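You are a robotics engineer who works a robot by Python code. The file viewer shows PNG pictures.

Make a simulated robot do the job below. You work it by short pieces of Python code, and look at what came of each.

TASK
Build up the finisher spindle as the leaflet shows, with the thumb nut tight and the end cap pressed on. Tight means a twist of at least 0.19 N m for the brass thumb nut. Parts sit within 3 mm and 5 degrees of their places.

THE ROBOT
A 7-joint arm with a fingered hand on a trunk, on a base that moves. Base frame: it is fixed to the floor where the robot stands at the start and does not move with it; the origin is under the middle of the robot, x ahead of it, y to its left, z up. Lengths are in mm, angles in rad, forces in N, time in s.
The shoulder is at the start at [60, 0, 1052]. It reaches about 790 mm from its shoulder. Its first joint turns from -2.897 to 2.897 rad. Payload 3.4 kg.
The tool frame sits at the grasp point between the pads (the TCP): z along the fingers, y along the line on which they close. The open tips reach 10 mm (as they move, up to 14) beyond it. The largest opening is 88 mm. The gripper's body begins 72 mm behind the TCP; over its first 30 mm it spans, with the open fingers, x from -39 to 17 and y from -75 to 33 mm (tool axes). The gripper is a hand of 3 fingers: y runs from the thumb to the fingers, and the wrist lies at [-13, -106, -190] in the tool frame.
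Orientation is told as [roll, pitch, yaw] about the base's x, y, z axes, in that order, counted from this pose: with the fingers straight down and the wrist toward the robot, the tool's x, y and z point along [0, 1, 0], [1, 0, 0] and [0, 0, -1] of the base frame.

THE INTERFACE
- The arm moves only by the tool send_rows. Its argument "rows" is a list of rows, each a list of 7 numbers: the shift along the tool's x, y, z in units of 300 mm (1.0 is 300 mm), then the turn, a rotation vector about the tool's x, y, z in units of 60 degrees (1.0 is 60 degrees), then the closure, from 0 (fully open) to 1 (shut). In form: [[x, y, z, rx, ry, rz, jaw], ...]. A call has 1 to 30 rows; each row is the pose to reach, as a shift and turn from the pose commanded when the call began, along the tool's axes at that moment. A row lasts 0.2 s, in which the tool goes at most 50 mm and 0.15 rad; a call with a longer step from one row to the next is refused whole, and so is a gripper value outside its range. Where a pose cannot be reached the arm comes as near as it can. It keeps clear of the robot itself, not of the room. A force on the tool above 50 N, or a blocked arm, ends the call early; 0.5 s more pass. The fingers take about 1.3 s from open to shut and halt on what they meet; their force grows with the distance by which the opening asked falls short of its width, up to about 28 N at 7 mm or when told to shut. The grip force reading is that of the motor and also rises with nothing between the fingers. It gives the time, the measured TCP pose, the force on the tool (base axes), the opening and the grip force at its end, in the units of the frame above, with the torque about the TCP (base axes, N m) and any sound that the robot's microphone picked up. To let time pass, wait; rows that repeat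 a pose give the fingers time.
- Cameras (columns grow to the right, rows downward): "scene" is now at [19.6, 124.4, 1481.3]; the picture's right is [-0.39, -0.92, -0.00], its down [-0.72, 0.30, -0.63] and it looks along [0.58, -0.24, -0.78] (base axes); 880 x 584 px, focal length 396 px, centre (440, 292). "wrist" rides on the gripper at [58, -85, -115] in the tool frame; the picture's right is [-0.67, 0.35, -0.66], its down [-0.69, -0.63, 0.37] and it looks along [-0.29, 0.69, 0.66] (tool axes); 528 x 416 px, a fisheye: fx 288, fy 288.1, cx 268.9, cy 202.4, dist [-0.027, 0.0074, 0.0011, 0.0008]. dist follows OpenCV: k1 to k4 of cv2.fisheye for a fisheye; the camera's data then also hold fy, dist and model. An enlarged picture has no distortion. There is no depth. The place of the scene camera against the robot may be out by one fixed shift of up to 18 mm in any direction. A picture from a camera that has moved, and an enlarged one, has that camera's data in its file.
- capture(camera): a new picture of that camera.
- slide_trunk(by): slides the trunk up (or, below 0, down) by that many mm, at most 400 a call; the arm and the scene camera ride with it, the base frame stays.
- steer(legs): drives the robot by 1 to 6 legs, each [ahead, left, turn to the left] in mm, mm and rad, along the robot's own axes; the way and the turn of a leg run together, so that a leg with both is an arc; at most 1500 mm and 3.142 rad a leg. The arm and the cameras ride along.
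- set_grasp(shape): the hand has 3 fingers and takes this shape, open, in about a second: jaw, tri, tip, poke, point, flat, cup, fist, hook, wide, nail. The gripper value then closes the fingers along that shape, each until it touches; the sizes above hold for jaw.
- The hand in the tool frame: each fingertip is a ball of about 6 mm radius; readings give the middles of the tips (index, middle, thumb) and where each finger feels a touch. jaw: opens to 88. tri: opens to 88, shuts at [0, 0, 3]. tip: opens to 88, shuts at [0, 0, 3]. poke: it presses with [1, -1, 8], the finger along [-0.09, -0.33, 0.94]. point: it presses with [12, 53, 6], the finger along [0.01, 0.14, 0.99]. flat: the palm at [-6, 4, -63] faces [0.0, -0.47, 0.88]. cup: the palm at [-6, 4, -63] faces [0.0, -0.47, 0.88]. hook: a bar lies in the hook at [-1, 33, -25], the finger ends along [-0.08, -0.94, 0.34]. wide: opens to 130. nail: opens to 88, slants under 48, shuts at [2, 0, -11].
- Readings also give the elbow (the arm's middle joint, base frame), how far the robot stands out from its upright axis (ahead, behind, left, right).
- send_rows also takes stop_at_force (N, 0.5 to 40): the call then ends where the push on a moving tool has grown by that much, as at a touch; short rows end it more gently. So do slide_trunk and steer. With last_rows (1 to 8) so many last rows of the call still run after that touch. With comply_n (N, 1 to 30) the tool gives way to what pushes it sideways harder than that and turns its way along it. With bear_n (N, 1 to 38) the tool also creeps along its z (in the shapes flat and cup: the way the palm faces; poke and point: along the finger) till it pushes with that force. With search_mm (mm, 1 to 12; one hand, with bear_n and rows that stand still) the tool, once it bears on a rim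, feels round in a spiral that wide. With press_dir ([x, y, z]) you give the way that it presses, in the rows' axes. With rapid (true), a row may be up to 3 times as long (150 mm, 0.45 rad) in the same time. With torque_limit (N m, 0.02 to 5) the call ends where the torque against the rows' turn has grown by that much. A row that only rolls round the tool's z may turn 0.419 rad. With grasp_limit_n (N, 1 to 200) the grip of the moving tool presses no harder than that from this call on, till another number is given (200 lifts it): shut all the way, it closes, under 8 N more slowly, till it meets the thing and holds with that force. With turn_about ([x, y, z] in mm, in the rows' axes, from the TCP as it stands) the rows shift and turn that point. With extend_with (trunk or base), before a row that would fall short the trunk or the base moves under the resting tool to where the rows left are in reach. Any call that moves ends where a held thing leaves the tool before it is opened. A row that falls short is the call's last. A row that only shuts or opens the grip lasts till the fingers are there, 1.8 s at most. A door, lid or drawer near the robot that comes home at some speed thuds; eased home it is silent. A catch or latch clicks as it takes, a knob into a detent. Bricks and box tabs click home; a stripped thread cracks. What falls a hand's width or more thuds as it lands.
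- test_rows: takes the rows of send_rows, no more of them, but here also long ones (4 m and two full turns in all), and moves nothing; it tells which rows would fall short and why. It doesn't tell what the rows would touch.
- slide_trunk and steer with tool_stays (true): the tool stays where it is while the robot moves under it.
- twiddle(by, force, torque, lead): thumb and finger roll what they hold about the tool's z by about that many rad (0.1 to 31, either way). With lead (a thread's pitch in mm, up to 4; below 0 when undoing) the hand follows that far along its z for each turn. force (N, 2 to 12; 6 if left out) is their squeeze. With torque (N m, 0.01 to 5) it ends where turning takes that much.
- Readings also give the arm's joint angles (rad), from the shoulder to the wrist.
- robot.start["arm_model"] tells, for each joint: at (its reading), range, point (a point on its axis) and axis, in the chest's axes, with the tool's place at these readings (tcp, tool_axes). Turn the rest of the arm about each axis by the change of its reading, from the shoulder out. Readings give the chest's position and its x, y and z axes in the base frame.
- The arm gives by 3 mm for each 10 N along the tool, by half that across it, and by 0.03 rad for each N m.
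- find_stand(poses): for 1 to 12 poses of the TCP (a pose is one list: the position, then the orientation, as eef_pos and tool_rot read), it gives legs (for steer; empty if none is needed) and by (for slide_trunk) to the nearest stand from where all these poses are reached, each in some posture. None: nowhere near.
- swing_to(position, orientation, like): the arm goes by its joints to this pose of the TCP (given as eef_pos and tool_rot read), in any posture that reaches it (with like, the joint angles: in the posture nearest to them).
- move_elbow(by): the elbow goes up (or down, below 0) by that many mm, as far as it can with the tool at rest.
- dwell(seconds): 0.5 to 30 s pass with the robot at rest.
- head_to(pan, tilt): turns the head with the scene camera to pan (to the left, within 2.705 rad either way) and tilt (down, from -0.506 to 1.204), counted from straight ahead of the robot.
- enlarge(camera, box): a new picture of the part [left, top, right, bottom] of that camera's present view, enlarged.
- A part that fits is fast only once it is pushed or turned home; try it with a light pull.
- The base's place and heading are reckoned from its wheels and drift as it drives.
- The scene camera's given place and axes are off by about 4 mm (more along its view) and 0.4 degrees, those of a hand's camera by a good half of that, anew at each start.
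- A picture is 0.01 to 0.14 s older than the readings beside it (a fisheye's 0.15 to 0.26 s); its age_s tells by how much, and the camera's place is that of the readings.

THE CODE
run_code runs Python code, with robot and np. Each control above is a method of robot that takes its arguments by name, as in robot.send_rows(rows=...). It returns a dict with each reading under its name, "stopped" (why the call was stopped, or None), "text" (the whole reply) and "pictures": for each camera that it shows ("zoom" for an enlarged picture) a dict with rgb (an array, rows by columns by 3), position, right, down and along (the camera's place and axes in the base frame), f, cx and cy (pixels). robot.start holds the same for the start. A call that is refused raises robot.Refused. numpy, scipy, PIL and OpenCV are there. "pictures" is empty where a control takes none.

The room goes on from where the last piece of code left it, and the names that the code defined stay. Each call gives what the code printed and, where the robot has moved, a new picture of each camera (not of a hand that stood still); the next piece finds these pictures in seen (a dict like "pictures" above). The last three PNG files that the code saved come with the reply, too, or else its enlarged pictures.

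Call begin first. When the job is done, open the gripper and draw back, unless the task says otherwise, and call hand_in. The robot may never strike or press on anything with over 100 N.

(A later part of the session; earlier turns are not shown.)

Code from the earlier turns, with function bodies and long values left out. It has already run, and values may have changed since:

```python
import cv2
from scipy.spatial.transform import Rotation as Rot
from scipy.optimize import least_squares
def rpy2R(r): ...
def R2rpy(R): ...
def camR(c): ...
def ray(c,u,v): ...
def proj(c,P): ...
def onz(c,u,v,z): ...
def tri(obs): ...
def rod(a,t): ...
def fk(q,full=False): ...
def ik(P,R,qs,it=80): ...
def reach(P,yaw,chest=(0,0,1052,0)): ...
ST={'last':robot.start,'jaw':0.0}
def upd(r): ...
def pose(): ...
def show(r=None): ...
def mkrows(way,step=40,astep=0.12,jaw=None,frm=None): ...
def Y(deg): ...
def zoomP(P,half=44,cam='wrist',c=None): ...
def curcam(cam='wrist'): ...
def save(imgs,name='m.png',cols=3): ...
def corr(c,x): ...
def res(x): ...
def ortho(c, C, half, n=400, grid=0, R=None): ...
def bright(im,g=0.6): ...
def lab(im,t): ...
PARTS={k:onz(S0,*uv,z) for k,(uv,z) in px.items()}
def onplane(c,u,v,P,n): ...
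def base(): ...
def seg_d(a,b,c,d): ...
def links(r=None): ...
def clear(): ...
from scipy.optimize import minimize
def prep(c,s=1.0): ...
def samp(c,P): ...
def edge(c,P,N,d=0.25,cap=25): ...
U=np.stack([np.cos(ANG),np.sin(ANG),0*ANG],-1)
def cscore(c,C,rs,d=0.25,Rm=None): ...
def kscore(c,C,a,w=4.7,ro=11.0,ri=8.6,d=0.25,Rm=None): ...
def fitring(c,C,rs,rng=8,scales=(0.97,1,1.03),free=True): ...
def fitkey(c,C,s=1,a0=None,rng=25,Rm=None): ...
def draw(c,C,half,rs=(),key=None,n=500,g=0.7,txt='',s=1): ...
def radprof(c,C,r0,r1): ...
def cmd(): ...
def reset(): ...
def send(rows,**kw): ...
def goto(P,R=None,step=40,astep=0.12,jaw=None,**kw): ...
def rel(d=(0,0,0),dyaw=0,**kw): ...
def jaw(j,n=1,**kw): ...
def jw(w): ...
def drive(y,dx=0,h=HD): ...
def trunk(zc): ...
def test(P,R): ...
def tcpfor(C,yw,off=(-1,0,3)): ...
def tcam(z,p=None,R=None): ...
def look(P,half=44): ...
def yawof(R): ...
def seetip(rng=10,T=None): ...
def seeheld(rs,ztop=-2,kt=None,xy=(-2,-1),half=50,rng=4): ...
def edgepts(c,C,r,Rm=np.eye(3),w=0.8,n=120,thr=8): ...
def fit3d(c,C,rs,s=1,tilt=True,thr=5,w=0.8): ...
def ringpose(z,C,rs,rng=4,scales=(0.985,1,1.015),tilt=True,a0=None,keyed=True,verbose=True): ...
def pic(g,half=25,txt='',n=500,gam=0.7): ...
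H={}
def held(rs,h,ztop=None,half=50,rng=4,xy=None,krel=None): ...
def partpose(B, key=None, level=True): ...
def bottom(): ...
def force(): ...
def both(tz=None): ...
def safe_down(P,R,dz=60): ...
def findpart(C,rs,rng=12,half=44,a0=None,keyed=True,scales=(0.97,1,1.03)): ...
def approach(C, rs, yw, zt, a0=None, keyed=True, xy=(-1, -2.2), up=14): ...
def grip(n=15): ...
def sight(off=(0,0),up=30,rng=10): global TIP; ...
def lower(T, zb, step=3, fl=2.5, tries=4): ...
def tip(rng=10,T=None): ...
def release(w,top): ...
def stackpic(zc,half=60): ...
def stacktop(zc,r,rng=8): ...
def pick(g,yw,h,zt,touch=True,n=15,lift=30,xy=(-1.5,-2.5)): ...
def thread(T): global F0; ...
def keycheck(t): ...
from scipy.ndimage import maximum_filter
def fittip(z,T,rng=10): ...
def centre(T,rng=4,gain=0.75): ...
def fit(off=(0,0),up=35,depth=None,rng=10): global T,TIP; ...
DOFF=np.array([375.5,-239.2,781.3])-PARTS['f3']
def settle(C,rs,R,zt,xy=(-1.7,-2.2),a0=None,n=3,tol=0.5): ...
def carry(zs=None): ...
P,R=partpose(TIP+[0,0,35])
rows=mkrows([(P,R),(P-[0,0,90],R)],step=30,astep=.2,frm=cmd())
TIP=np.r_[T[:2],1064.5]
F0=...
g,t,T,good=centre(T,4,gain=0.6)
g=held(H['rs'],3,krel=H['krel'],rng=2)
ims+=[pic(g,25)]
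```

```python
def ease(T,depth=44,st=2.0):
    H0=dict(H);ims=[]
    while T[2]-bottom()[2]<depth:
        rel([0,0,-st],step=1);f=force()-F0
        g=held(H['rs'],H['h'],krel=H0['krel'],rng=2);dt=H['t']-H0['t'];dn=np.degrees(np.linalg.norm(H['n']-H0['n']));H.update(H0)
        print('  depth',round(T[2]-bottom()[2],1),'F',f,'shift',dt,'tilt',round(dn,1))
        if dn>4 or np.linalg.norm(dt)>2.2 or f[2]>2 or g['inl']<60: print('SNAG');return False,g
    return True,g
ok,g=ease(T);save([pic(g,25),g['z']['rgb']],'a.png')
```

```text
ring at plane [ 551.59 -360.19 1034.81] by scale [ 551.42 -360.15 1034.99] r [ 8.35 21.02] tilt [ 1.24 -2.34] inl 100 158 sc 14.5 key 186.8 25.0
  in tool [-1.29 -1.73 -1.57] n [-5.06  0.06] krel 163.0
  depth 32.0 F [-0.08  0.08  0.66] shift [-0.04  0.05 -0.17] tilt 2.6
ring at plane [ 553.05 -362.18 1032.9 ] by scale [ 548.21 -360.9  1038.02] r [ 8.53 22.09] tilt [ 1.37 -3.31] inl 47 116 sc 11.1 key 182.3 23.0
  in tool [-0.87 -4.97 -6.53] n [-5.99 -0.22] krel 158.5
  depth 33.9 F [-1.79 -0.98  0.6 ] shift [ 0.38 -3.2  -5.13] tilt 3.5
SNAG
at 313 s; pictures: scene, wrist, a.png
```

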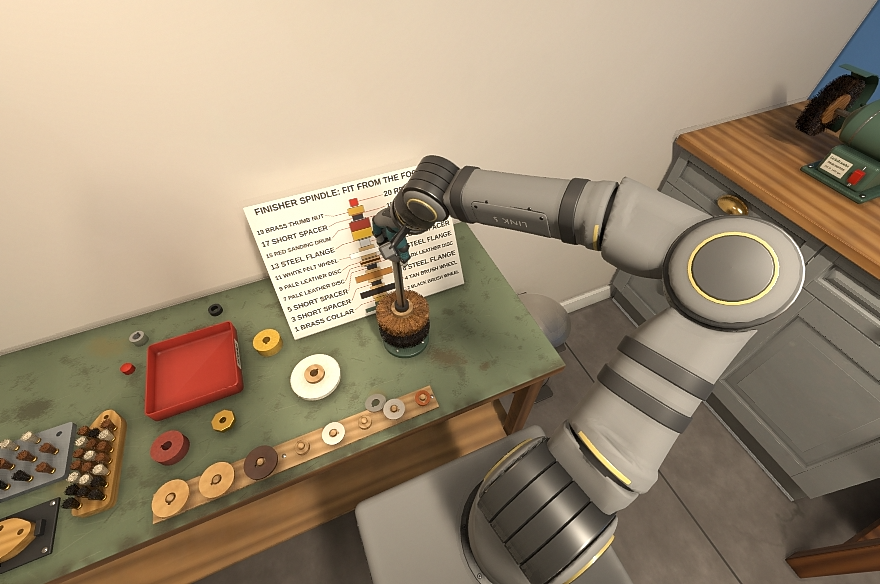

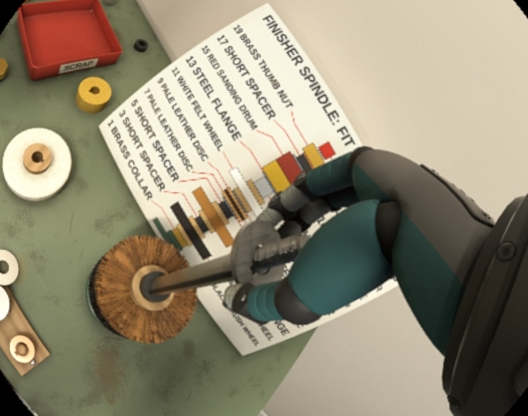

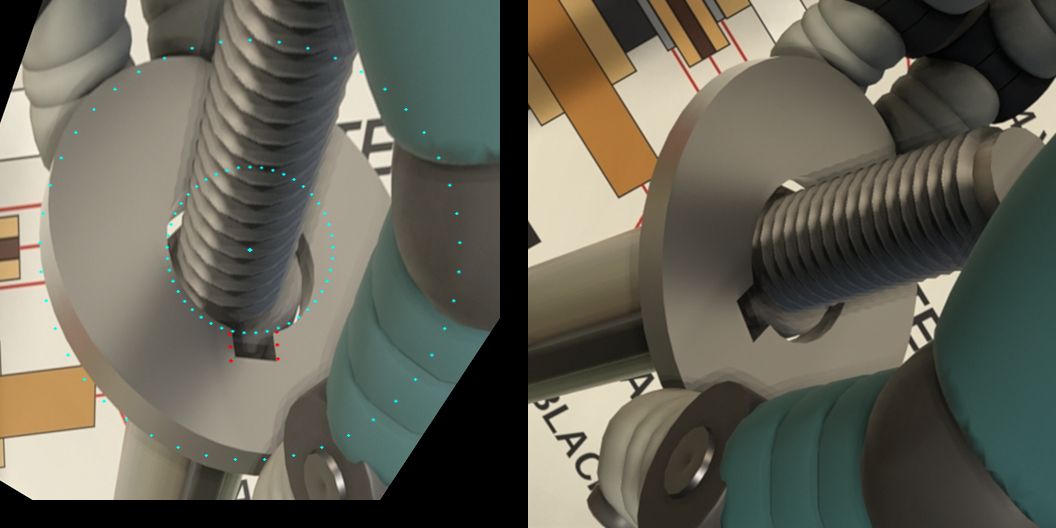

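```python
rel([-0.6,-0.3,0.5]);r=jaw(jw(56),5);print([l for l in r['text'].split('\n') if 'heard' in l])
z=look(cmd()[0],60);save([z['rgb']],'a.png')
```

```text
[]
at 316 s; pictures: scene, wrist, a.png
```

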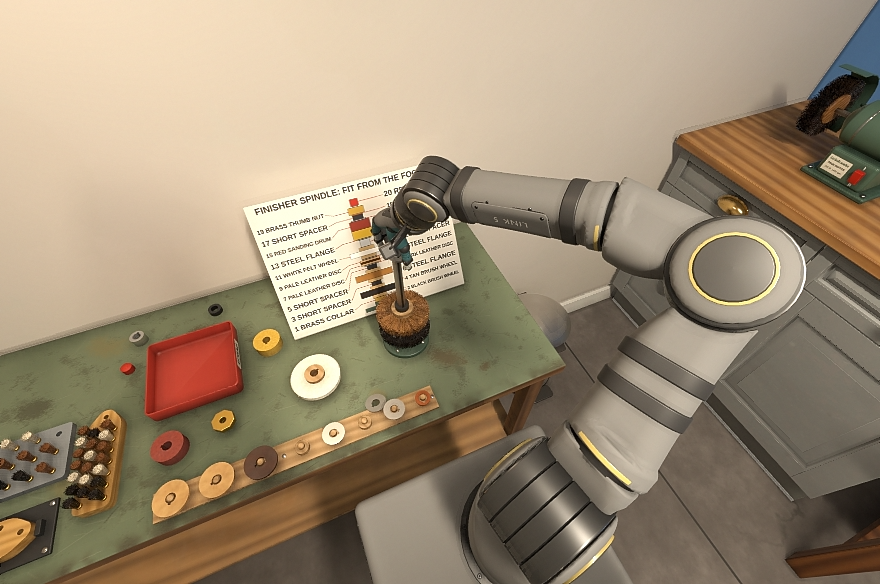

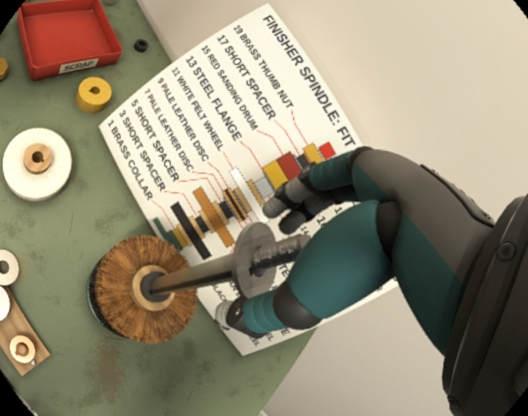

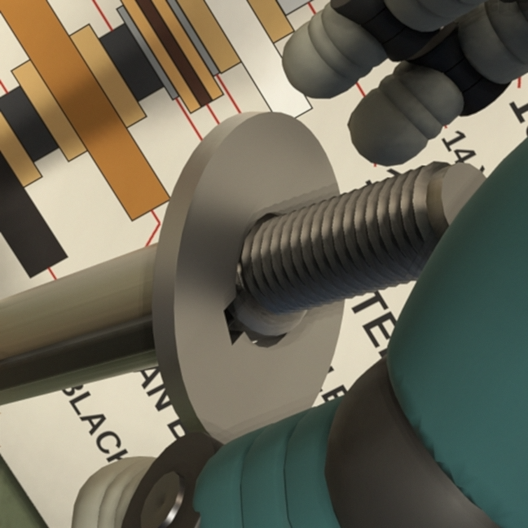

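```python
def nR(n):
    n=np.array(n,float)/np.linalg.norm(n);ax=np.cross([0,0,1.],n);s=np.linalg.norm(ax)
    return np.eye(3) if s<1e-9 else Rot.from_rotvec(ax/s*np.arctan2(s,n[2])).as_matrix()
def ringtilt(z,C,rs,rng=5,tmax=30,a0=None,seed=0):
    C=np.array(C,float);t=np.arange(-rng,rng+.01,0.8);G=C+np.stack(list(np.meshgrid(t,t,indexing='ij'))+[np.zeros((len(t),len(t)))],-1)
    c=[]
    for a in np.arange(-tmax,tmax+1,5):
        for b in np.arange(-tmax,tmax+1,5):
            if np.hypot(a,b)>tmax+1:continue
            Rm=Rot.from_rotvec(np.radians([a,b,0])).as_matrix();S=cscore(z,G,rs,0.6,Rm);i=np.unravel_index(S.argmax(),S.shape);c.append((S[i],np.r_[G[i],a/3,b/3]))
    c.sort(key=lambda x:-x[0]);best=None
    for _,x0 in c[:5]:
        f=lambda x:-cscore(z,x[:3],rs,0.3,Rot.from_rotvec(np.radians([x[3]*3,x[4]*3,0])).as_matrix())
        o=minimize(f,x0,method='Nelder-Mead',options={'initial_simplex':x0+np.vstack([np.zeros(5),np.eye(5)*0.6]),'xatol':0.01,'fatol':0.001,'maxfev':900})
        if best is None or o.fun<best.fun:best=o
    x=best.x;Rm=Rot.from_rotvec(np.radians([x[3]*3,x[4]*3,0])).as_matrix();n=Rm[:,2]
    k,ks=fitkey(z,x[:3],1,a0,Rm=Rm)
    print('tilted ring',x[:3],'tilt',round(np.degrees(np.arccos(n[2])),1),'leans to',round(np.degrees(np.arctan2(n[1],n[0]))),'score',round(-best.fun,1),'key',k,round(float(ks),1))
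    im=bright(ortho(z,x[:3],rs[-1]+6,500,R=Rm),.6).copy();kk=250/(rs[-1]+6)
    for r in rs: cv2.circle(im,(250,250),int(r*kk),(0,255,255),1)
    cv2.line(im,(250,250),(int(250-15*kk*np.sin(np.radians(k))),int(250-15*kk*np.cos(np.radians(k)))),(255,0,0),1)
    return dict(C=x[:3],n=n,key=k,z=z,rs=rs,im=im,Rm=Rm)
gt=ringtilt(z,[551.5,-360,1034],[8.3,21]);print(T,cmd()[0])
zs=zoomP([551.5,-360,1034],40,'scene')
save([gt['im'],zs['rgb']],'a.png')
```

```text
tilted ring [ 549.97 -361.55 1032.77] tilt 23.3 leans to -67 score 18.2 key 185.5 25.0
[ 552.11 -360.04 1063.79] [ 551.94 -358.63 1031.88]
at 316 s; pictures: a.png
```

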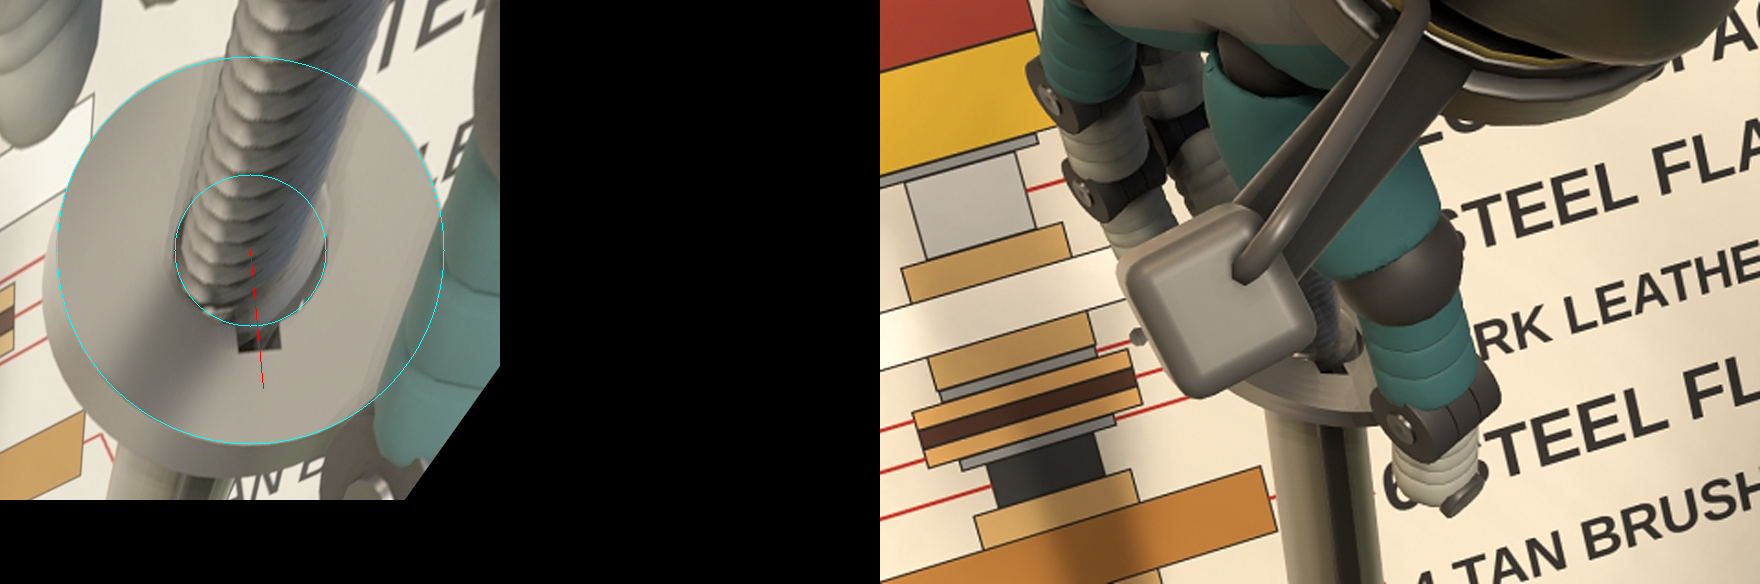

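```python
TR=4.94
def fit3d(c,C,rs,s=1,tilt=True,thr=5,w=0.8,n0=None):
    C=np.array(C,float);rv=np.zeros(2) if n0 is None else Rot.from_matrix(nR(n0)).as_rotvec()[:2]
    x=np.r_[C[:2],rv,np.array(rs)*s]
    for it in range(3):
        Rm=Rot.from_rotvec([x[2],x[3],0]).as_matrix();D=[edgepts(c,np.r_[x[:2],C[2]],r,Rm,w if it==0 else 0.5,thr=thr) for r in x[4:]]
        def f(x):
            Cc=np.r_[x[:2],C[2]];n=Rot.from_rotvec([x[2],x[3],0]).as_matrix()[:,2];o=[]
            for d,r in zip(D,x[4:]):
                Q=c['position']+d*(((Cc-c['position'])@n)/(d@n))[:,None];o.append(np.linalg.norm(Q-Cc,axis=1)-r)
            return np.r_[np.concatenate(o),(x[2:4]-rv)*(0.3 if tilt else 1000)]
        o=least_squares(f,x,loss='cauchy',f_scale=0.06);x=o.x
    n=Rot.from_rotvec([x[2],x[3],0]).as_matrix()[:,2]
    return dict(C=np.r_[x[:2],C[2]],n=n,tilt=np.degrees(n[:2]),r=x[4:],inl=int((np.abs(o.fun)<0.1).sum()),N=len(o.fun))
def refine(gt):
    z=gt['z'];rs=gt['rs'];f=fit3d(z,gt['C'],rs,1,n0=gt['n'],thr=3);s=f['r'][-1]/rs[-1]
    gt['C']=z['position']+(f['C']-z['position'])/s;gt['n']=f['n'];p,R=z['tp'],z['tR']
    print('refined',gt['C'],'n',f['n'],'r',f['r'],'inl',f['inl'],'| tool',R.T@(gt['C']-p),np.degrees(R.T@f['n'])[:2]);return gt
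def fittip(z,T,rng=10):
    T=np.array(T,float);t=np.arange(-rng,rng+.01,0.3);G=T+np.stack(list(np.meshgrid(t,t,indexing='ij'))+[np.zeros((len(t),len(t)))],-1)
    P=G[...,None,:]+5.0*U;S=edge(z,P,U,0.3,cap=10).mean(-1)
    pk=np.argwhere(S==maximum_filter(S,5));pk=sorted(pk,key=lambda i:-S[tuple(i)])[:10];best=None
    for i in pk:
        i=tuple(i)
        try:f=fit3d(z,G[i],[5.0],1,tilt=False,thr=2,w=0.45)
        except Exception: continue
        r=f['r'][0];inner=edge(z,f['C']+np.vstack([U*4.2,U*3.5,U*2.5]),np.vstack([U,U,U]),0.3,cap=10).mean()
        q=f['inl']-8*inner-150*max(0,abs(r-TR)-0.15)
        if best is None or q>best[0]:best=(q,f,inner)
    q,f,inner=best;s=f['r'][0]/TR
    Cs=z['position']+(f['C']-z['position'])/s
    print('tip plane',f['C'],'scale',Cs,'r',f['r'],'inl',f['inl'],'inner',round(float(inner),1))
    return dict(C=Cs,Cp=f['C'],key=None,z=z,rs=[TR],inl=f['inl'])
gt=refine(gt)
p,R=cmd();Rg=nR(gt['n'])@Y(yawof(R));Pg=tcpfor(gt['C'],Rg,(-1.7,-2.2,-1.2))
print(Pg,test(Pg,Rg))
```

```text
refined [ 550.32 -361.69 1032.36] n [ 0.15 -0.36  0.92] r [ 8.31 20.92] inl 128 | tool [-2.15 -2.72 -0.38] [-24.6   -0.77]
[ 551.52 -358.94 1031.94] every row is in reach
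fingertips at the last pose, as now bent (base frame): [[580.0, -340.0, 1031.0], [585.0, -352.0, 1026.0], [518.0, -372.0, 1029.0]]
at 316 s; pictures: scene, wrist
```

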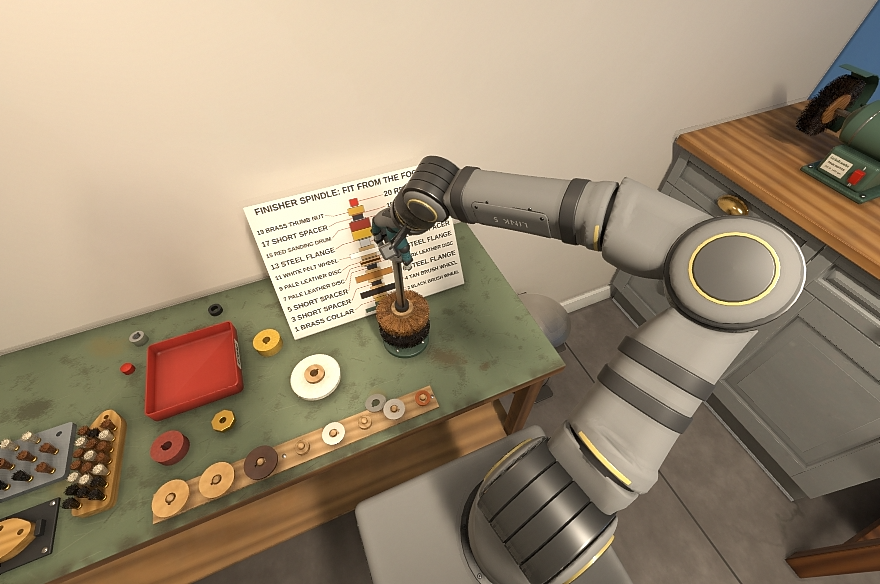

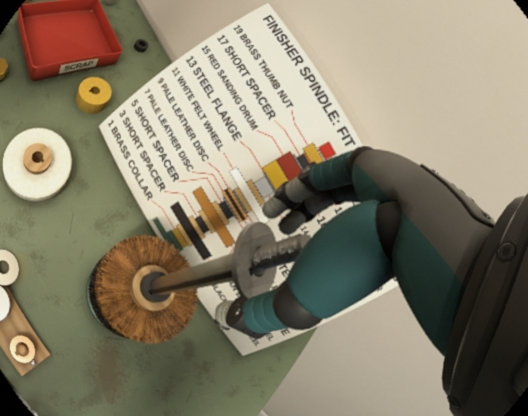

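```python
def settle_t(gt,zt=-1.2,xy=(-1.7,-2.2),n=4,tol=0.45):
    for i in range(n):
        p,R=cmd();z=look(gt['C'],60);g=dict(gt);g['z']=z
        t=np.arange(-3,3.01,0.4);Rm=nR(gt['n']);G=gt['C']+np.stack(list(np.meshgrid(t,t,indexing='ij'))+[np.zeros((len(t),len(t)))],-1)@Rm.T
        S=cscore(z,G,gt['rs'],0.4,Rm);g['C']=G[np.unravel_index(S.argmax(),S.shape)]
        gt=refine(g);e=R.T@(gt['C']-p)-np.array([*xy,zt])
        if (abs(e[2])<tol and np.abs(e[:2]).max()<1.0) or np.abs(e).max()>6 or i==n-1:break
        rel(R@e*0.85)
    return gt,e
goto(Pg,Rg,astep=0.06);show();print(ST['last']['joint angles'])
gt,e=settle_t(gt);print(e)
if abs(e[2])<0.7 and np.abs(e).max()<1.6:
    jaw(jw(45),3);grip(3)
    gt,e=settle_t(gt,n=1)
save([gt['z']['rgb']],'a.png')
```

```text
t 318.0 pos [550.2, -358.2, 1031.7] rot [22.86 -0.63 23.43] F [-0.6, 0.1, 0.1] T [0.01, 0.03, 0.0] w 57.9 g 0.0
[-1.745, -1.192, -1.47, 1.895, 2.192, -0.819, -2.882]
refined [ 550.55 -362.56 1031.93] n [ 0.15 -0.38  0.91] r [ 8.37 21.  ] inl 125 | tool [-2.79 -2.25 -1.23] [-0.92  0.02]
refined [ 550.77 -362.24 1031.76] n [ 0.15 -0.36  0.92] r [ 8.32 20.94] inl 128 | tool [-1.78 -1.8  -0.93] [-0.06  0.14]
[-0.08  0.4   0.27]
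w 37.1 g 3.4 [[5.6, 23.5, 3.3], [-10.7, 23.7, 2.8], [0.4, -25.2, 2.1]] [[4.0, 20.6, 3.1], [-6.8, 20.1, 3.3], [-0.1, -20.7, 1.5]] [0.33, 0.41, 0.15]
refined [ 550.37 -361.39 1032.16] n [ 0.16 -0.36  0.92] r [ 8.35 20.99] inl 120 | tool [-0.76 -1.82 -0.93] [-0.36  0.48]
at 321 s; pictures: scene, wrist, a.png
```

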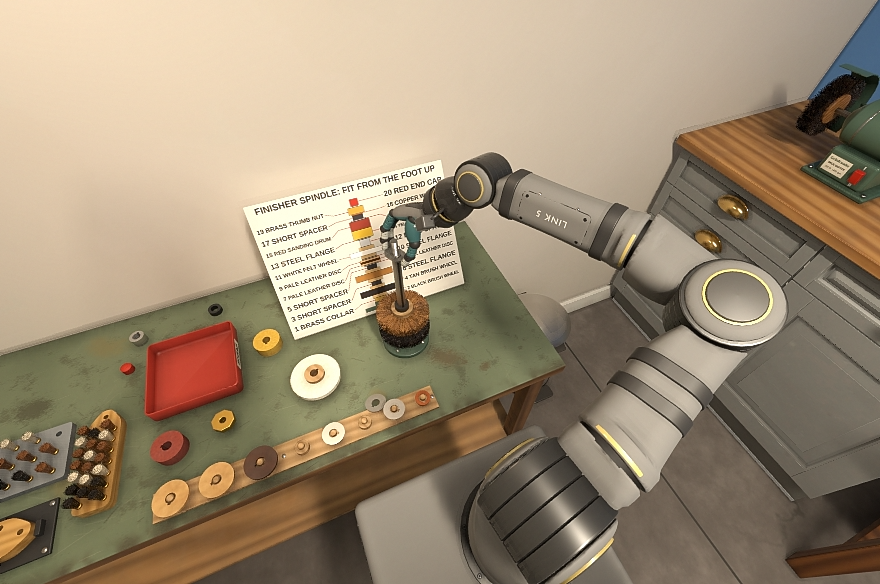

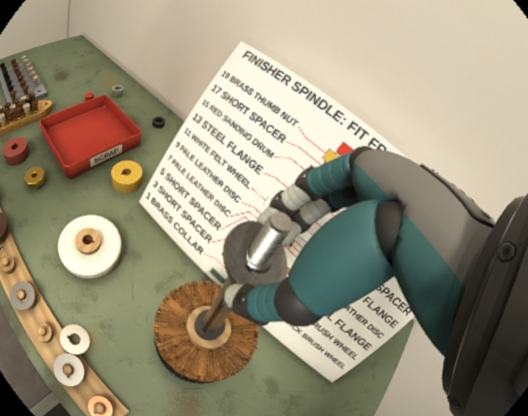

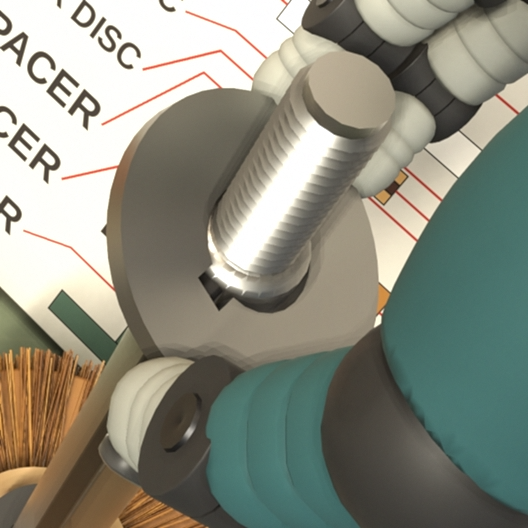

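```python
def setH(gt,h):
    p,R=gt['z']['tp'],gt['z']['tR'];Rm=nR(gt['n']);k,ks=fitkey(gt['z'],gt['C'],1,gt['key'],Rm=Rm);a=np.radians(k)
    kk=R.T@Rm@np.array([np.cos(a),np.sin(a),0])
    H.update(t=R.T@(gt['C']-p),n=R.T@gt['n'],k=kk,h=h,rs=gt['rs'],krel=np.degrees(np.arctan2(kk[0],kk[1]))%360);print(H,ks)
setH(gt,3)
t=fittip(gt['z'],[551,-360,1064],5);T=t['C'].copy()
print(bottom())
rel([0,0.3,4],step=1)
goto(*partpose(np.r_[T[:2],T[2]-22]),step=1.5,astep=0.04);show()
g=held([8.3,21],3,krel=H['krel'],rng=2)
goto(*partpose(np.r_[T[:2],T[2]-12]),step=2,astep=0.04)
def centre(T,rng=4,gain=0.75,dead=0.0):
    H0=dict(H)
    g=held(H['rs'],H['h'],krel=H['krel'],rng=2)
    if g['inl']<95 or np.linalg.norm(H['t']-H0['t'])>2.5 or (H['rs'][1]<15 and g['inl']<150): H.update(H0)
    else: H.update({k:H0[k] for k in('k','krel','n')})
    p,R=cmd();Ct=p+R@H['t']
    t=fittip(g['z'],np.r_[Ct[:2],T[2]],rng)
    Tn=0.9*t['C']+0.1*t['Cp'];e=Tn-Ct
    v=(Ct-g['z']['position'])[:2];v/=np.linalg.norm(v);w=np.array([-v[1],v[0]])
    lim=4 if Ct[2]-H['h']>Tn[2] else 2.6
    ep=np.clip(e[:2]@w,-lim+.1,lim-.1);m=np.sqrt(max(lim**2-ep**2,0.25));ev=np.clip(0.85*(e[:2]@v),-m,m);d=gain*(ep*w+ev*v)
    good=t['inl']>65 and np.hypot(*e[:2])<5 and abs(t['C'][2]-T[2])<5
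    print('   tip - top',e,'move',d,good);ST['err']=np.hypot(*e[:2])
    if good and ST['err']>dead: rel([d[0],d[1],0])
    return g,t,(Tn if good else T),good
g,t,T,good=centre(T);ims=[pic(g,25)]
ok=lower(T,T[2]-20,step=2,fl=2);g,t,T,good=centre(T,dead=0.3);ims+=[pic(g,25)]
save(ims,'a.png')
```

```text
{'t': array([-0.76, -1.82, -0.93]), 'n': array([-0.01,  0.01, -1.  ]), 'k': array([ 0.33, -0.94, -0.01]), 'h': 3, 'rs': [8.3, 21], 'krel': np.float64(160.59210220524355)} 24.04296
tip plane [ 551.7  -359.54 1064.  ] scale [ 549.42 -360.25 1066.59] r [5.08] inl 104 inner 1.4
[ 549.9  -360.3  1029.41]
t 325.4 pos [550.3, -360.6, 1047.1] rot [-0.29 -0.46 25.84] F [0.9, -1.0, -0.2] T [-0.01, 0.01, 0.01] w 37.1 g 3.0
ring at plane [ 548.94 -361.08 1047.67] by scale [ 548.5  -361.01 1048.16] r [ 8.29 21.11] tilt [1.  0.2] inl 92 150 sc 15.3 key 187.1 24.6
  in tool [-0.75 -2.74 -1.43] n [-0.61  1.45] krel 161.1
ring at plane [ 549.27 -359.95 1057.4 ] by scale [ 549.73 -360.03 1056.91] r [ 8.32 20.88] tilt [-0.45  0.2 ] inl 110 156 sc 15.6 key 187.7 24.9
  in tool [-0.93 -2.31 -0.92] n [-0.23  1.12] krel 162.1
tip plane [ 549.33 -360.59 1066.59] scale [ 549.81 -360.68 1066.12] r [4.92] inl 122 inner 0.9
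   tip - top [ 0.03 -0.64  9.25] move [ 0.01 -0.48] True
   bottom [ 549.49 -360.   1046.29] depth 19.9 F [ 0.06 -0.23 -0.08] T [-0.01, 0.0, 0.0]
ring at plane [ 549.49 -359.98 1049.29] by scale [ 549.6  -360.   1049.18] r [ 8.35 20.96] tilt [-0.47  0.28] inl 105 160 sc 15.6 key 188.1 24.7
  in tool [-0.98 -2.22 -0.81] n [-0.18  1.08] krel 162.6
tip plane [ 548.56 -360.48 1066.17] scale [ 549.8  -360.71 1065.04] r [4.88] inl 118 inner 1.1
   tip - top [ 0.08 -0.69 15.97] move [ 0.04 -0.51] True
at 330 s; pictures: scene, wrist, a.png
```

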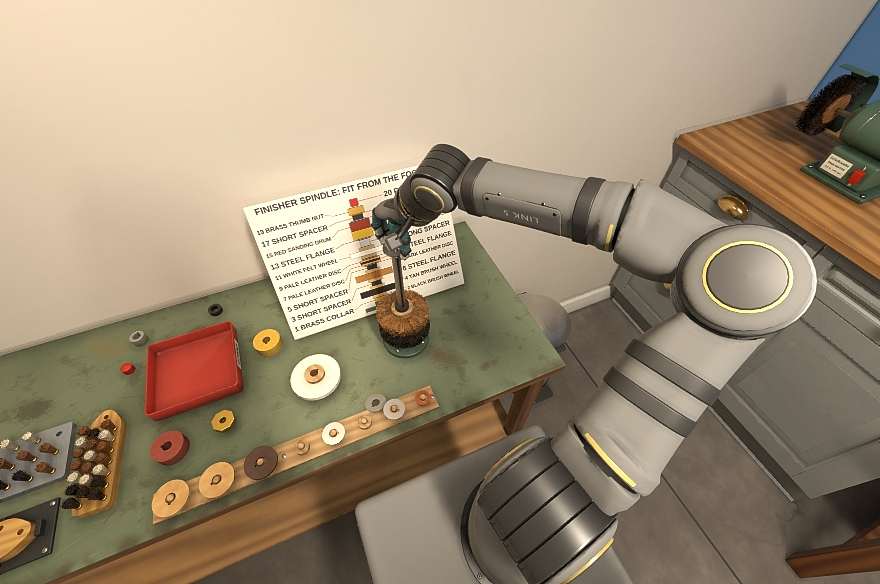

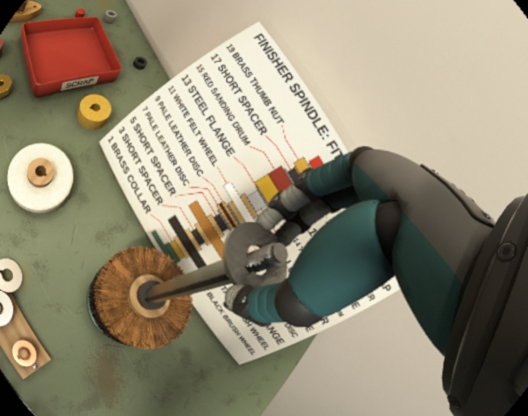

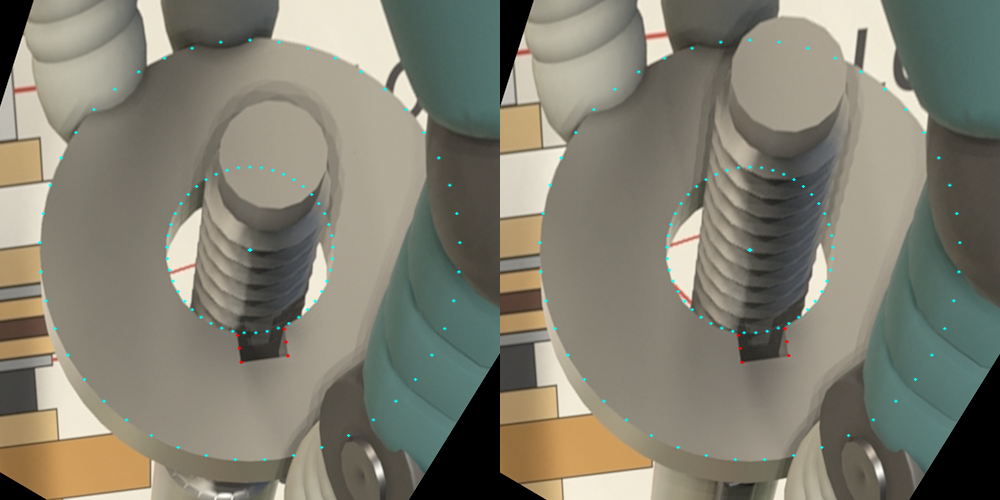

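```python
def measure():
    p,R=cmd();C=p+R@H['t'];z=look(C,50);n0=R@H['n'];Rm=nR(n0);t=np.arange(-2,2.01,0.4)
    G=C+np.stack(list(np.meshgrid(t,t,indexing='ij'))+[np.zeros((len(t),len(t)))],-1)@Rm.T
    S=cscore(z,G,H['rs'],0.4,Rm);C=G[np.unravel_index(S.argmax(),S.shape)]
    f=fit3d(z,C,H['rs'],1,n0=n0,thr=3);s=f['r'][-1]/H['rs'][-1];C=z['position']+(f['C']-z['position'])/s
    return dict(C=C,n=f['n'],z=z,rs=H['rs'],key=None,inl=f['inl'],t=R.T@(C-p),nt=R.T@f['n'])
def ease(T,depth=42,st=1.0,maxit=30):
    g=measure();n0=g['nt'];t0=g['t'];nprev=n0
    for it in range(maxit):
        d=T[2]-bottom()[2]
        if d>=depth:return True,g
        rel([0,0,-(st if d<38 else 2)],step=1);f=force()-F0;g=measure();R=cmd()[1]
        dn=np.degrees(R@(g['nt']-nprev))[:2];tot=np.degrees(np.linalg.norm(g['nt']-n0));dt=g['t']-t0;nprev=g['nt']
        mv=np.zeros(2)
        if np.linalg.norm(dn)>1.0: mv-=dn/np.linalg.norm(dn)*0.5
        if np.hypot(*f[:2])>0.9: mv+=f[:2]/np.hypot(*f[:2])*0.5
        print('  depth',round(T[2]-bottom()[2],1),'F',f,'shift',dt,'dn',dn,'tot',round(tot,1),'inl',g['inl'],'mv',mv)
        H['n']=g['nt']
        if tot>8 or np.linalg.norm(dt)>3 or f[2]>2.5 or g['inl']<55: print('SNAG');return False,g
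        if mv.any(): rel([mv[0],mv[1],0.6])
    return False,g
ok=lower(T,T[2]-29,step=2,fl=2)
ok,g=ease(T);print(ok);save([pic(g,25),g['z']['rgb']],'a.png')
```

```text
bottom [ 549.86 -360.76 1036.56] depth 28.6 F [-0.02  0.05  0.03] T [0.01, 0.03, 0.01]
  depth 29.5 F [ 0.1  -0.11 -0.24] shift [ 0.01 -0.02 -0.02] dn [0.03 0.06] tot 0.1 inl 116 mv [0. 0.]
  depth 30.5 F [-0.18  0.12  0.1 ] shift [ 0.01 -0.03 -0.03] dn [ 0.03 -0.  ] tot 0.1 inl 109 mv [0. 0.]
  depth 31.5 F [-0.24 -0.17  0.  ] shift [ 0.06 -0.13 -0.15] dn [ 0.09 -0.04] tot 0.2 inl 101 mv [0. 0.]
  depth 32.3 F [0.36 0.06 0.06] shift [ 0.01 -0.02 -0.02] dn [-0.11  0.03] tot 0.1 inl 119 mv [0. 0.]
  depth 33.2 F [-0.16 -0.05  0.44] shift [ 0.06  0.04 -0.13] dn [ 1.09 -2.28] tot 2.5 inl 106 mv [-0.22  0.45]
  depth 33.5 F [-0.15 -0.16  0.42] shift [0.03 0.32 0.53] dn [-0.46  0.61] tot 1.7 inl 86 mv [0. 0.]
  depth 34.6 F [ 0.03 -0.07 -0.04] shift [ 0.21 -0.37 -0.41] dn [-0.37  1.57] tot 0.3 inl 111 mv [ 0.12 -0.49]
  depth 35.0 F [-1.09  0.24  0.55] shift [ 0.68 -0.45 -0.35] dn [ 0.77 -1.46] tot 1.8 inl 116 mv [-0.72  0.55]
  depth 35.5 F [ 0.4  -0.22 -0.29] shift [ 0.44 -0.36 -0.26] dn [-0.74  1.39] tot 0.4 inl 121 mv [ 0.23 -0.44]
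  depth 36.2 F [0.22 0.13 0.23] shift [ 0.79 -1.14 -1.2 ] dn [ 0.54 -0.25] tot 0.9 inl 114 mv [0. 0.]
  depth 37.2 F [-0.85 -0.31  0.02] shift [ 0.54 -0.48 -0.3 ] dn [-0.47  0.15] tot 0.5 inl 97 mv [-0.47 -0.17]
  depth 37.6 F [ 0.05 -0.1   0.17] shift [ 0.33 -0.03  0.13] dn [-0.28  0.08] tot 0.2 inl 93 mv [0. 0.]
  depth 38.6 F [0.55 0.28 0.26] shift [ 0.39 -0.22 -0.3 ] dn [0.12 0.2 ] tot 0.3 inl 103 mv [0. 0.]
  depth 40.5 F [0.22 1.01 0.39] shift [0.63 0.24 0.2 ] dn [ 0.48 -1.29] tot 1.4 inl 96 mv [-0.07  0.96]
  depth 42.1 F [-0.35  0.12  0.26] shift [0.32 0.18 0.42] dn [-0.48  0.56] tot 0.7 inl 90 mv [0. 0.]
True
at 354 s; pictures: scene, wrist, a.png
```

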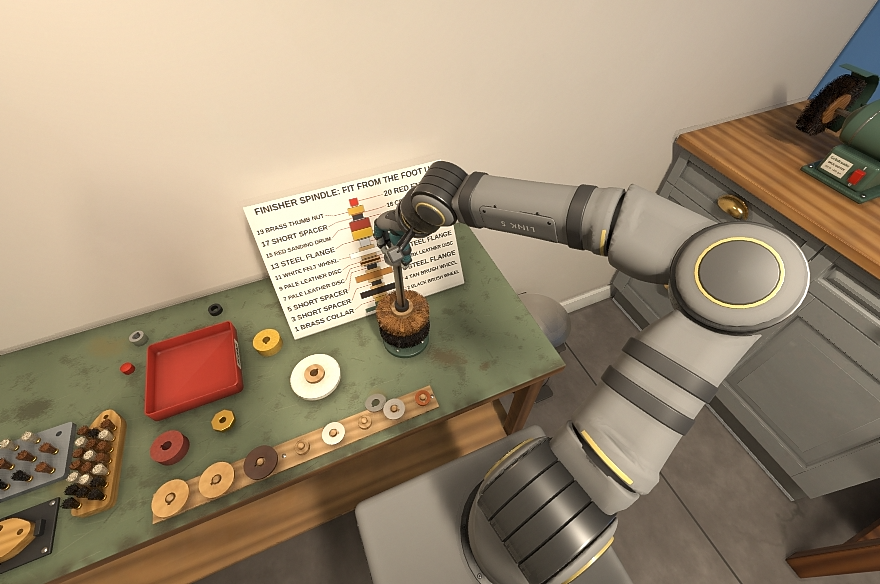

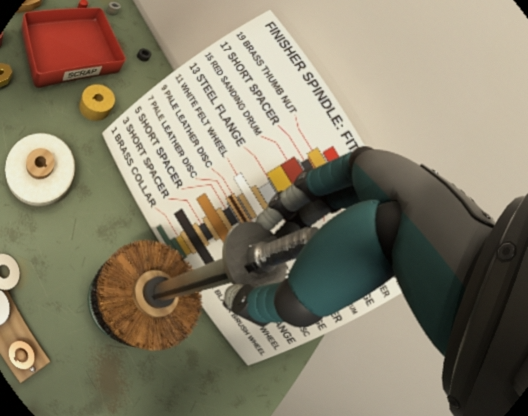

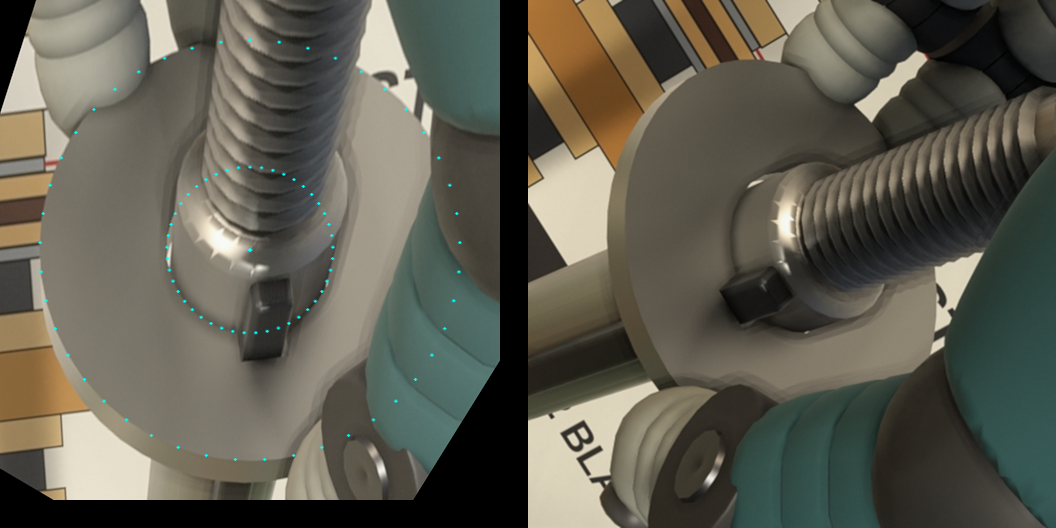

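```python
TIP=np.r_[bottom()[:2],1064.5]
release(56,0)
goto([500,-370,1130],10);g0=stacktop(896,21);ims=[pic(g0,35,gam=.6),zoomP([550,-361,890],45,'scene')['rgb']]
goto([400,-430,1230],0);print(ST['last']['joint angles'])
GOODQ=[0.26,0.1,-0.6,1.6,0.6,1.1,-0.8]
r=upd(robot.swing_to(position=[400,-450,1230],orientation=[0,0,0],like=GOODQ));reset();print(r['text'])
save(ims,'a.png')
```

```text
released []
ring at plane [ 545.7  -360.08  896.  ] by scale [ 546.15 -360.19  894.89] r [20.93] tilt [0.6  0.25] inl 94 105 sc 20.9 key None 0.0
[-1.127, -0.942, -0.576, 2.0, 2.253, -1.436, -2.506]
time: 365.8
eef_pos: [398.3, -450.1, 1229.8]
tool_rot: [0.0, 0.0, 0.001]
contact_force: [-0.8, -0.4, -0.1]
torque: [-0.01, -0.01, 0.01]
width: 56.6
grasp_force: 0.1
shape: jaw
fingertips: [[4.8, 34.9, 3.6], [-9.9, 33.7, 3.5], [0.2, -35.0, 1.6]]
joint angles: [0.3, -0.579, -0.038, 1.979, 0.124, 1.114, -0.239]
elbow: [3.6, -399.1, 1331.6]
trunk travel left (down, up): [-570.0, 20.0]
robot x, y, heading: [57.0, -422.7, 0.121]
stands out: [398.0, 269.0, 268.0, 269.0]
chest position: [54.2, -424.1, 1097.2]
chest axes: [[0.9929, 0.1191, 0.0008], [-0.1191, 0.9929, -0.0005], [-0.0009, 0.0004, 1.0]]
head pan, tilt: [-0.396, 0.895]
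at 366 s; pictures: scene, wrist, a.png
```

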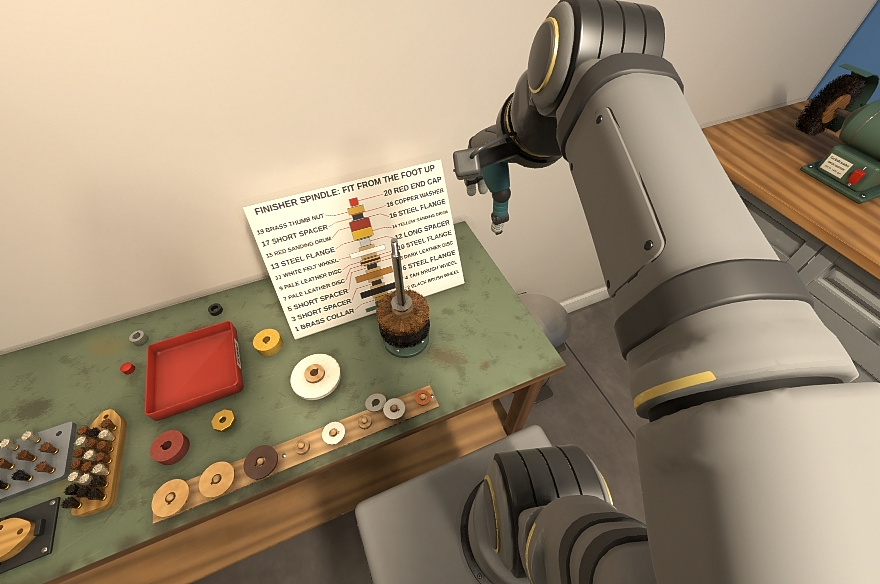

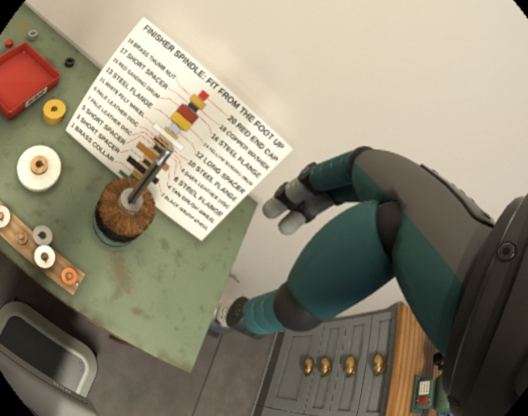

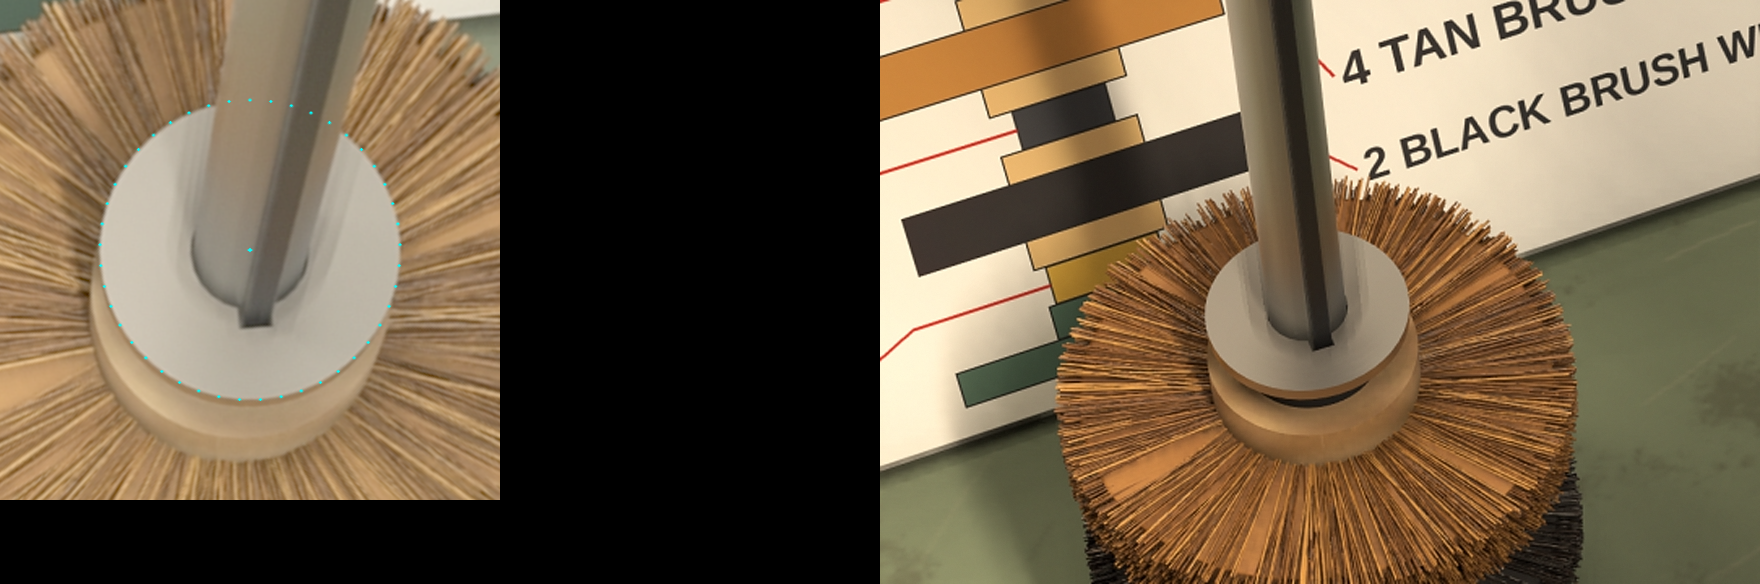

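```python
def ease(T,depth=42,st=1.0,maxit=34):
    g=measure();n0=g['nt'];t0=g['t']
    for it in range(maxit):
        d=T[2]-bottom()[2]
        if d>=depth:return True,g
        rel([0,0,-(st if d<38 else 2)],step=1);f=force()-F0;g=measure();R=cmd()[1]
        dn=np.degrees(R@(g['nt']-n0))[:2];tot=np.linalg.norm(dn);dt=g['t']-t0
        mv=np.zeros(2)
        if tot>1.3: mv-=dn/tot*0.5
        if np.hypot(*f[:2])>0.9: mv+=f[:2]/np.hypot(*f[:2])*0.5
        print('  depth',round(T[2]-bottom()[2],1),'F',f,'shift',dt,'dn',dn,'inl',g['inl'],'mv',mv)
        H['n']=g['nt'];n0=n0+0.3*(g['nt']-n0)
        if tot>8 or np.linalg.norm(dt)>3.2 or f[2]>2.5 or g['inl']<55: print('SNAG');return False,g
        if mv.any(): rel([mv[0],mv[1],0.6 if tot<3 else 1.5])
    return False,g
def pickdisc(name,r,h,yw,n=3,rng=10):
    zt=0.3-h/2
    C=PARTS[name]+DOFF;C[2]=778.3+h
    goto([C[0],C[1],max(cmd()[0][2]-100,1100)],yw,jaw=jw(2*r+12));safe_down(C+[0,0,40],yw);print(ST['last']['joint angles'])
    g=findpart(C,[8.3,r],rng);kk=g['key']
    if g['inl']<130: print('BAD FIT');return g,False
    g,P,R=approach(g['C'],[8.3,r],yw,zt,kk,up=11)
    goto(P+[0,0,0.7],R,step=3,stop_at_force=2.5)
    g,e=settle_t(g,zt)
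    if abs(e[2])>0.8 or np.abs(e).max()>1.8: print('NOT SETTLED');return g,False
    jaw(jw(2*r+3),3);grip(n)
    g=held([8.3,r],h,ztop=zt,half=60,krel=kk-yw)
    for dz in (4,20):
        if np.abs(np.degrees(H['n'][:2])).max()>5 or g['inl']<100: print('TILTED');return g,False
        rel([0,0,dz],step=dz/3);g=held([8.3,r],h,half=60,krel=H['krel'])
    print(ST['last']['joint angles']);return g,True
drive(-250,dx=-110)
g,ok=pickdisc('pale1',29,5,0,n=4);save([pic(g,35)],'a.png')
```

```text
base [-36.5, -252.5, 0.124] tcp [308.0, -277.0, 1229.8]
clear [539, 548, 524, 505]
[1.546, -1.0, 2.306, 1.859, 0.264, 0.257, 1.014]
ring at plane [336.4   99.08 783.3 ] by scale [337.17  98.57 781.93] r [ 8.24 28.74] tilt [-0.05 -0.12] inl 211 220 sc 22.1 key 174.5 25.0
ring at plane [336.51  97.6  781.93] by scale [335.38  98.44 783.61] r [ 8.43 29.4 ] tilt [-0.02 -0.14] inl 187 196 sc 19.9 key 174.5 25.0
refined [335.51  99.11 781.92] n [-0. -0.  1.] r [ 8.19 28.57] inl 181 | tool [-0.38 -2.3   0.03] [-0.16 -0.09]
refined [335.17  99.69 782.88] n [-0. -0.  1.] r [ 8.39 29.25] inl 180 | tool [-0.54 -2.49 -2.73] [-0.13 -0.07]
refined [335.17  99.88 784.49] n [-0. -0.  1.] r [ 8.43 29.42] inl 178 | tool [-0.84 -2.25 -3.95] [-0.14 -0.11]
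refined [335.56  99.84 785.47] n [ 0. -0.  1.] r [ 8.38 29.26] inl 178 | tool [-1.37 -1.9  -3.47] [-0.12 -0.08]
NOT SETTLED
at 380 s; pictures: scene, wrist, a.png
```

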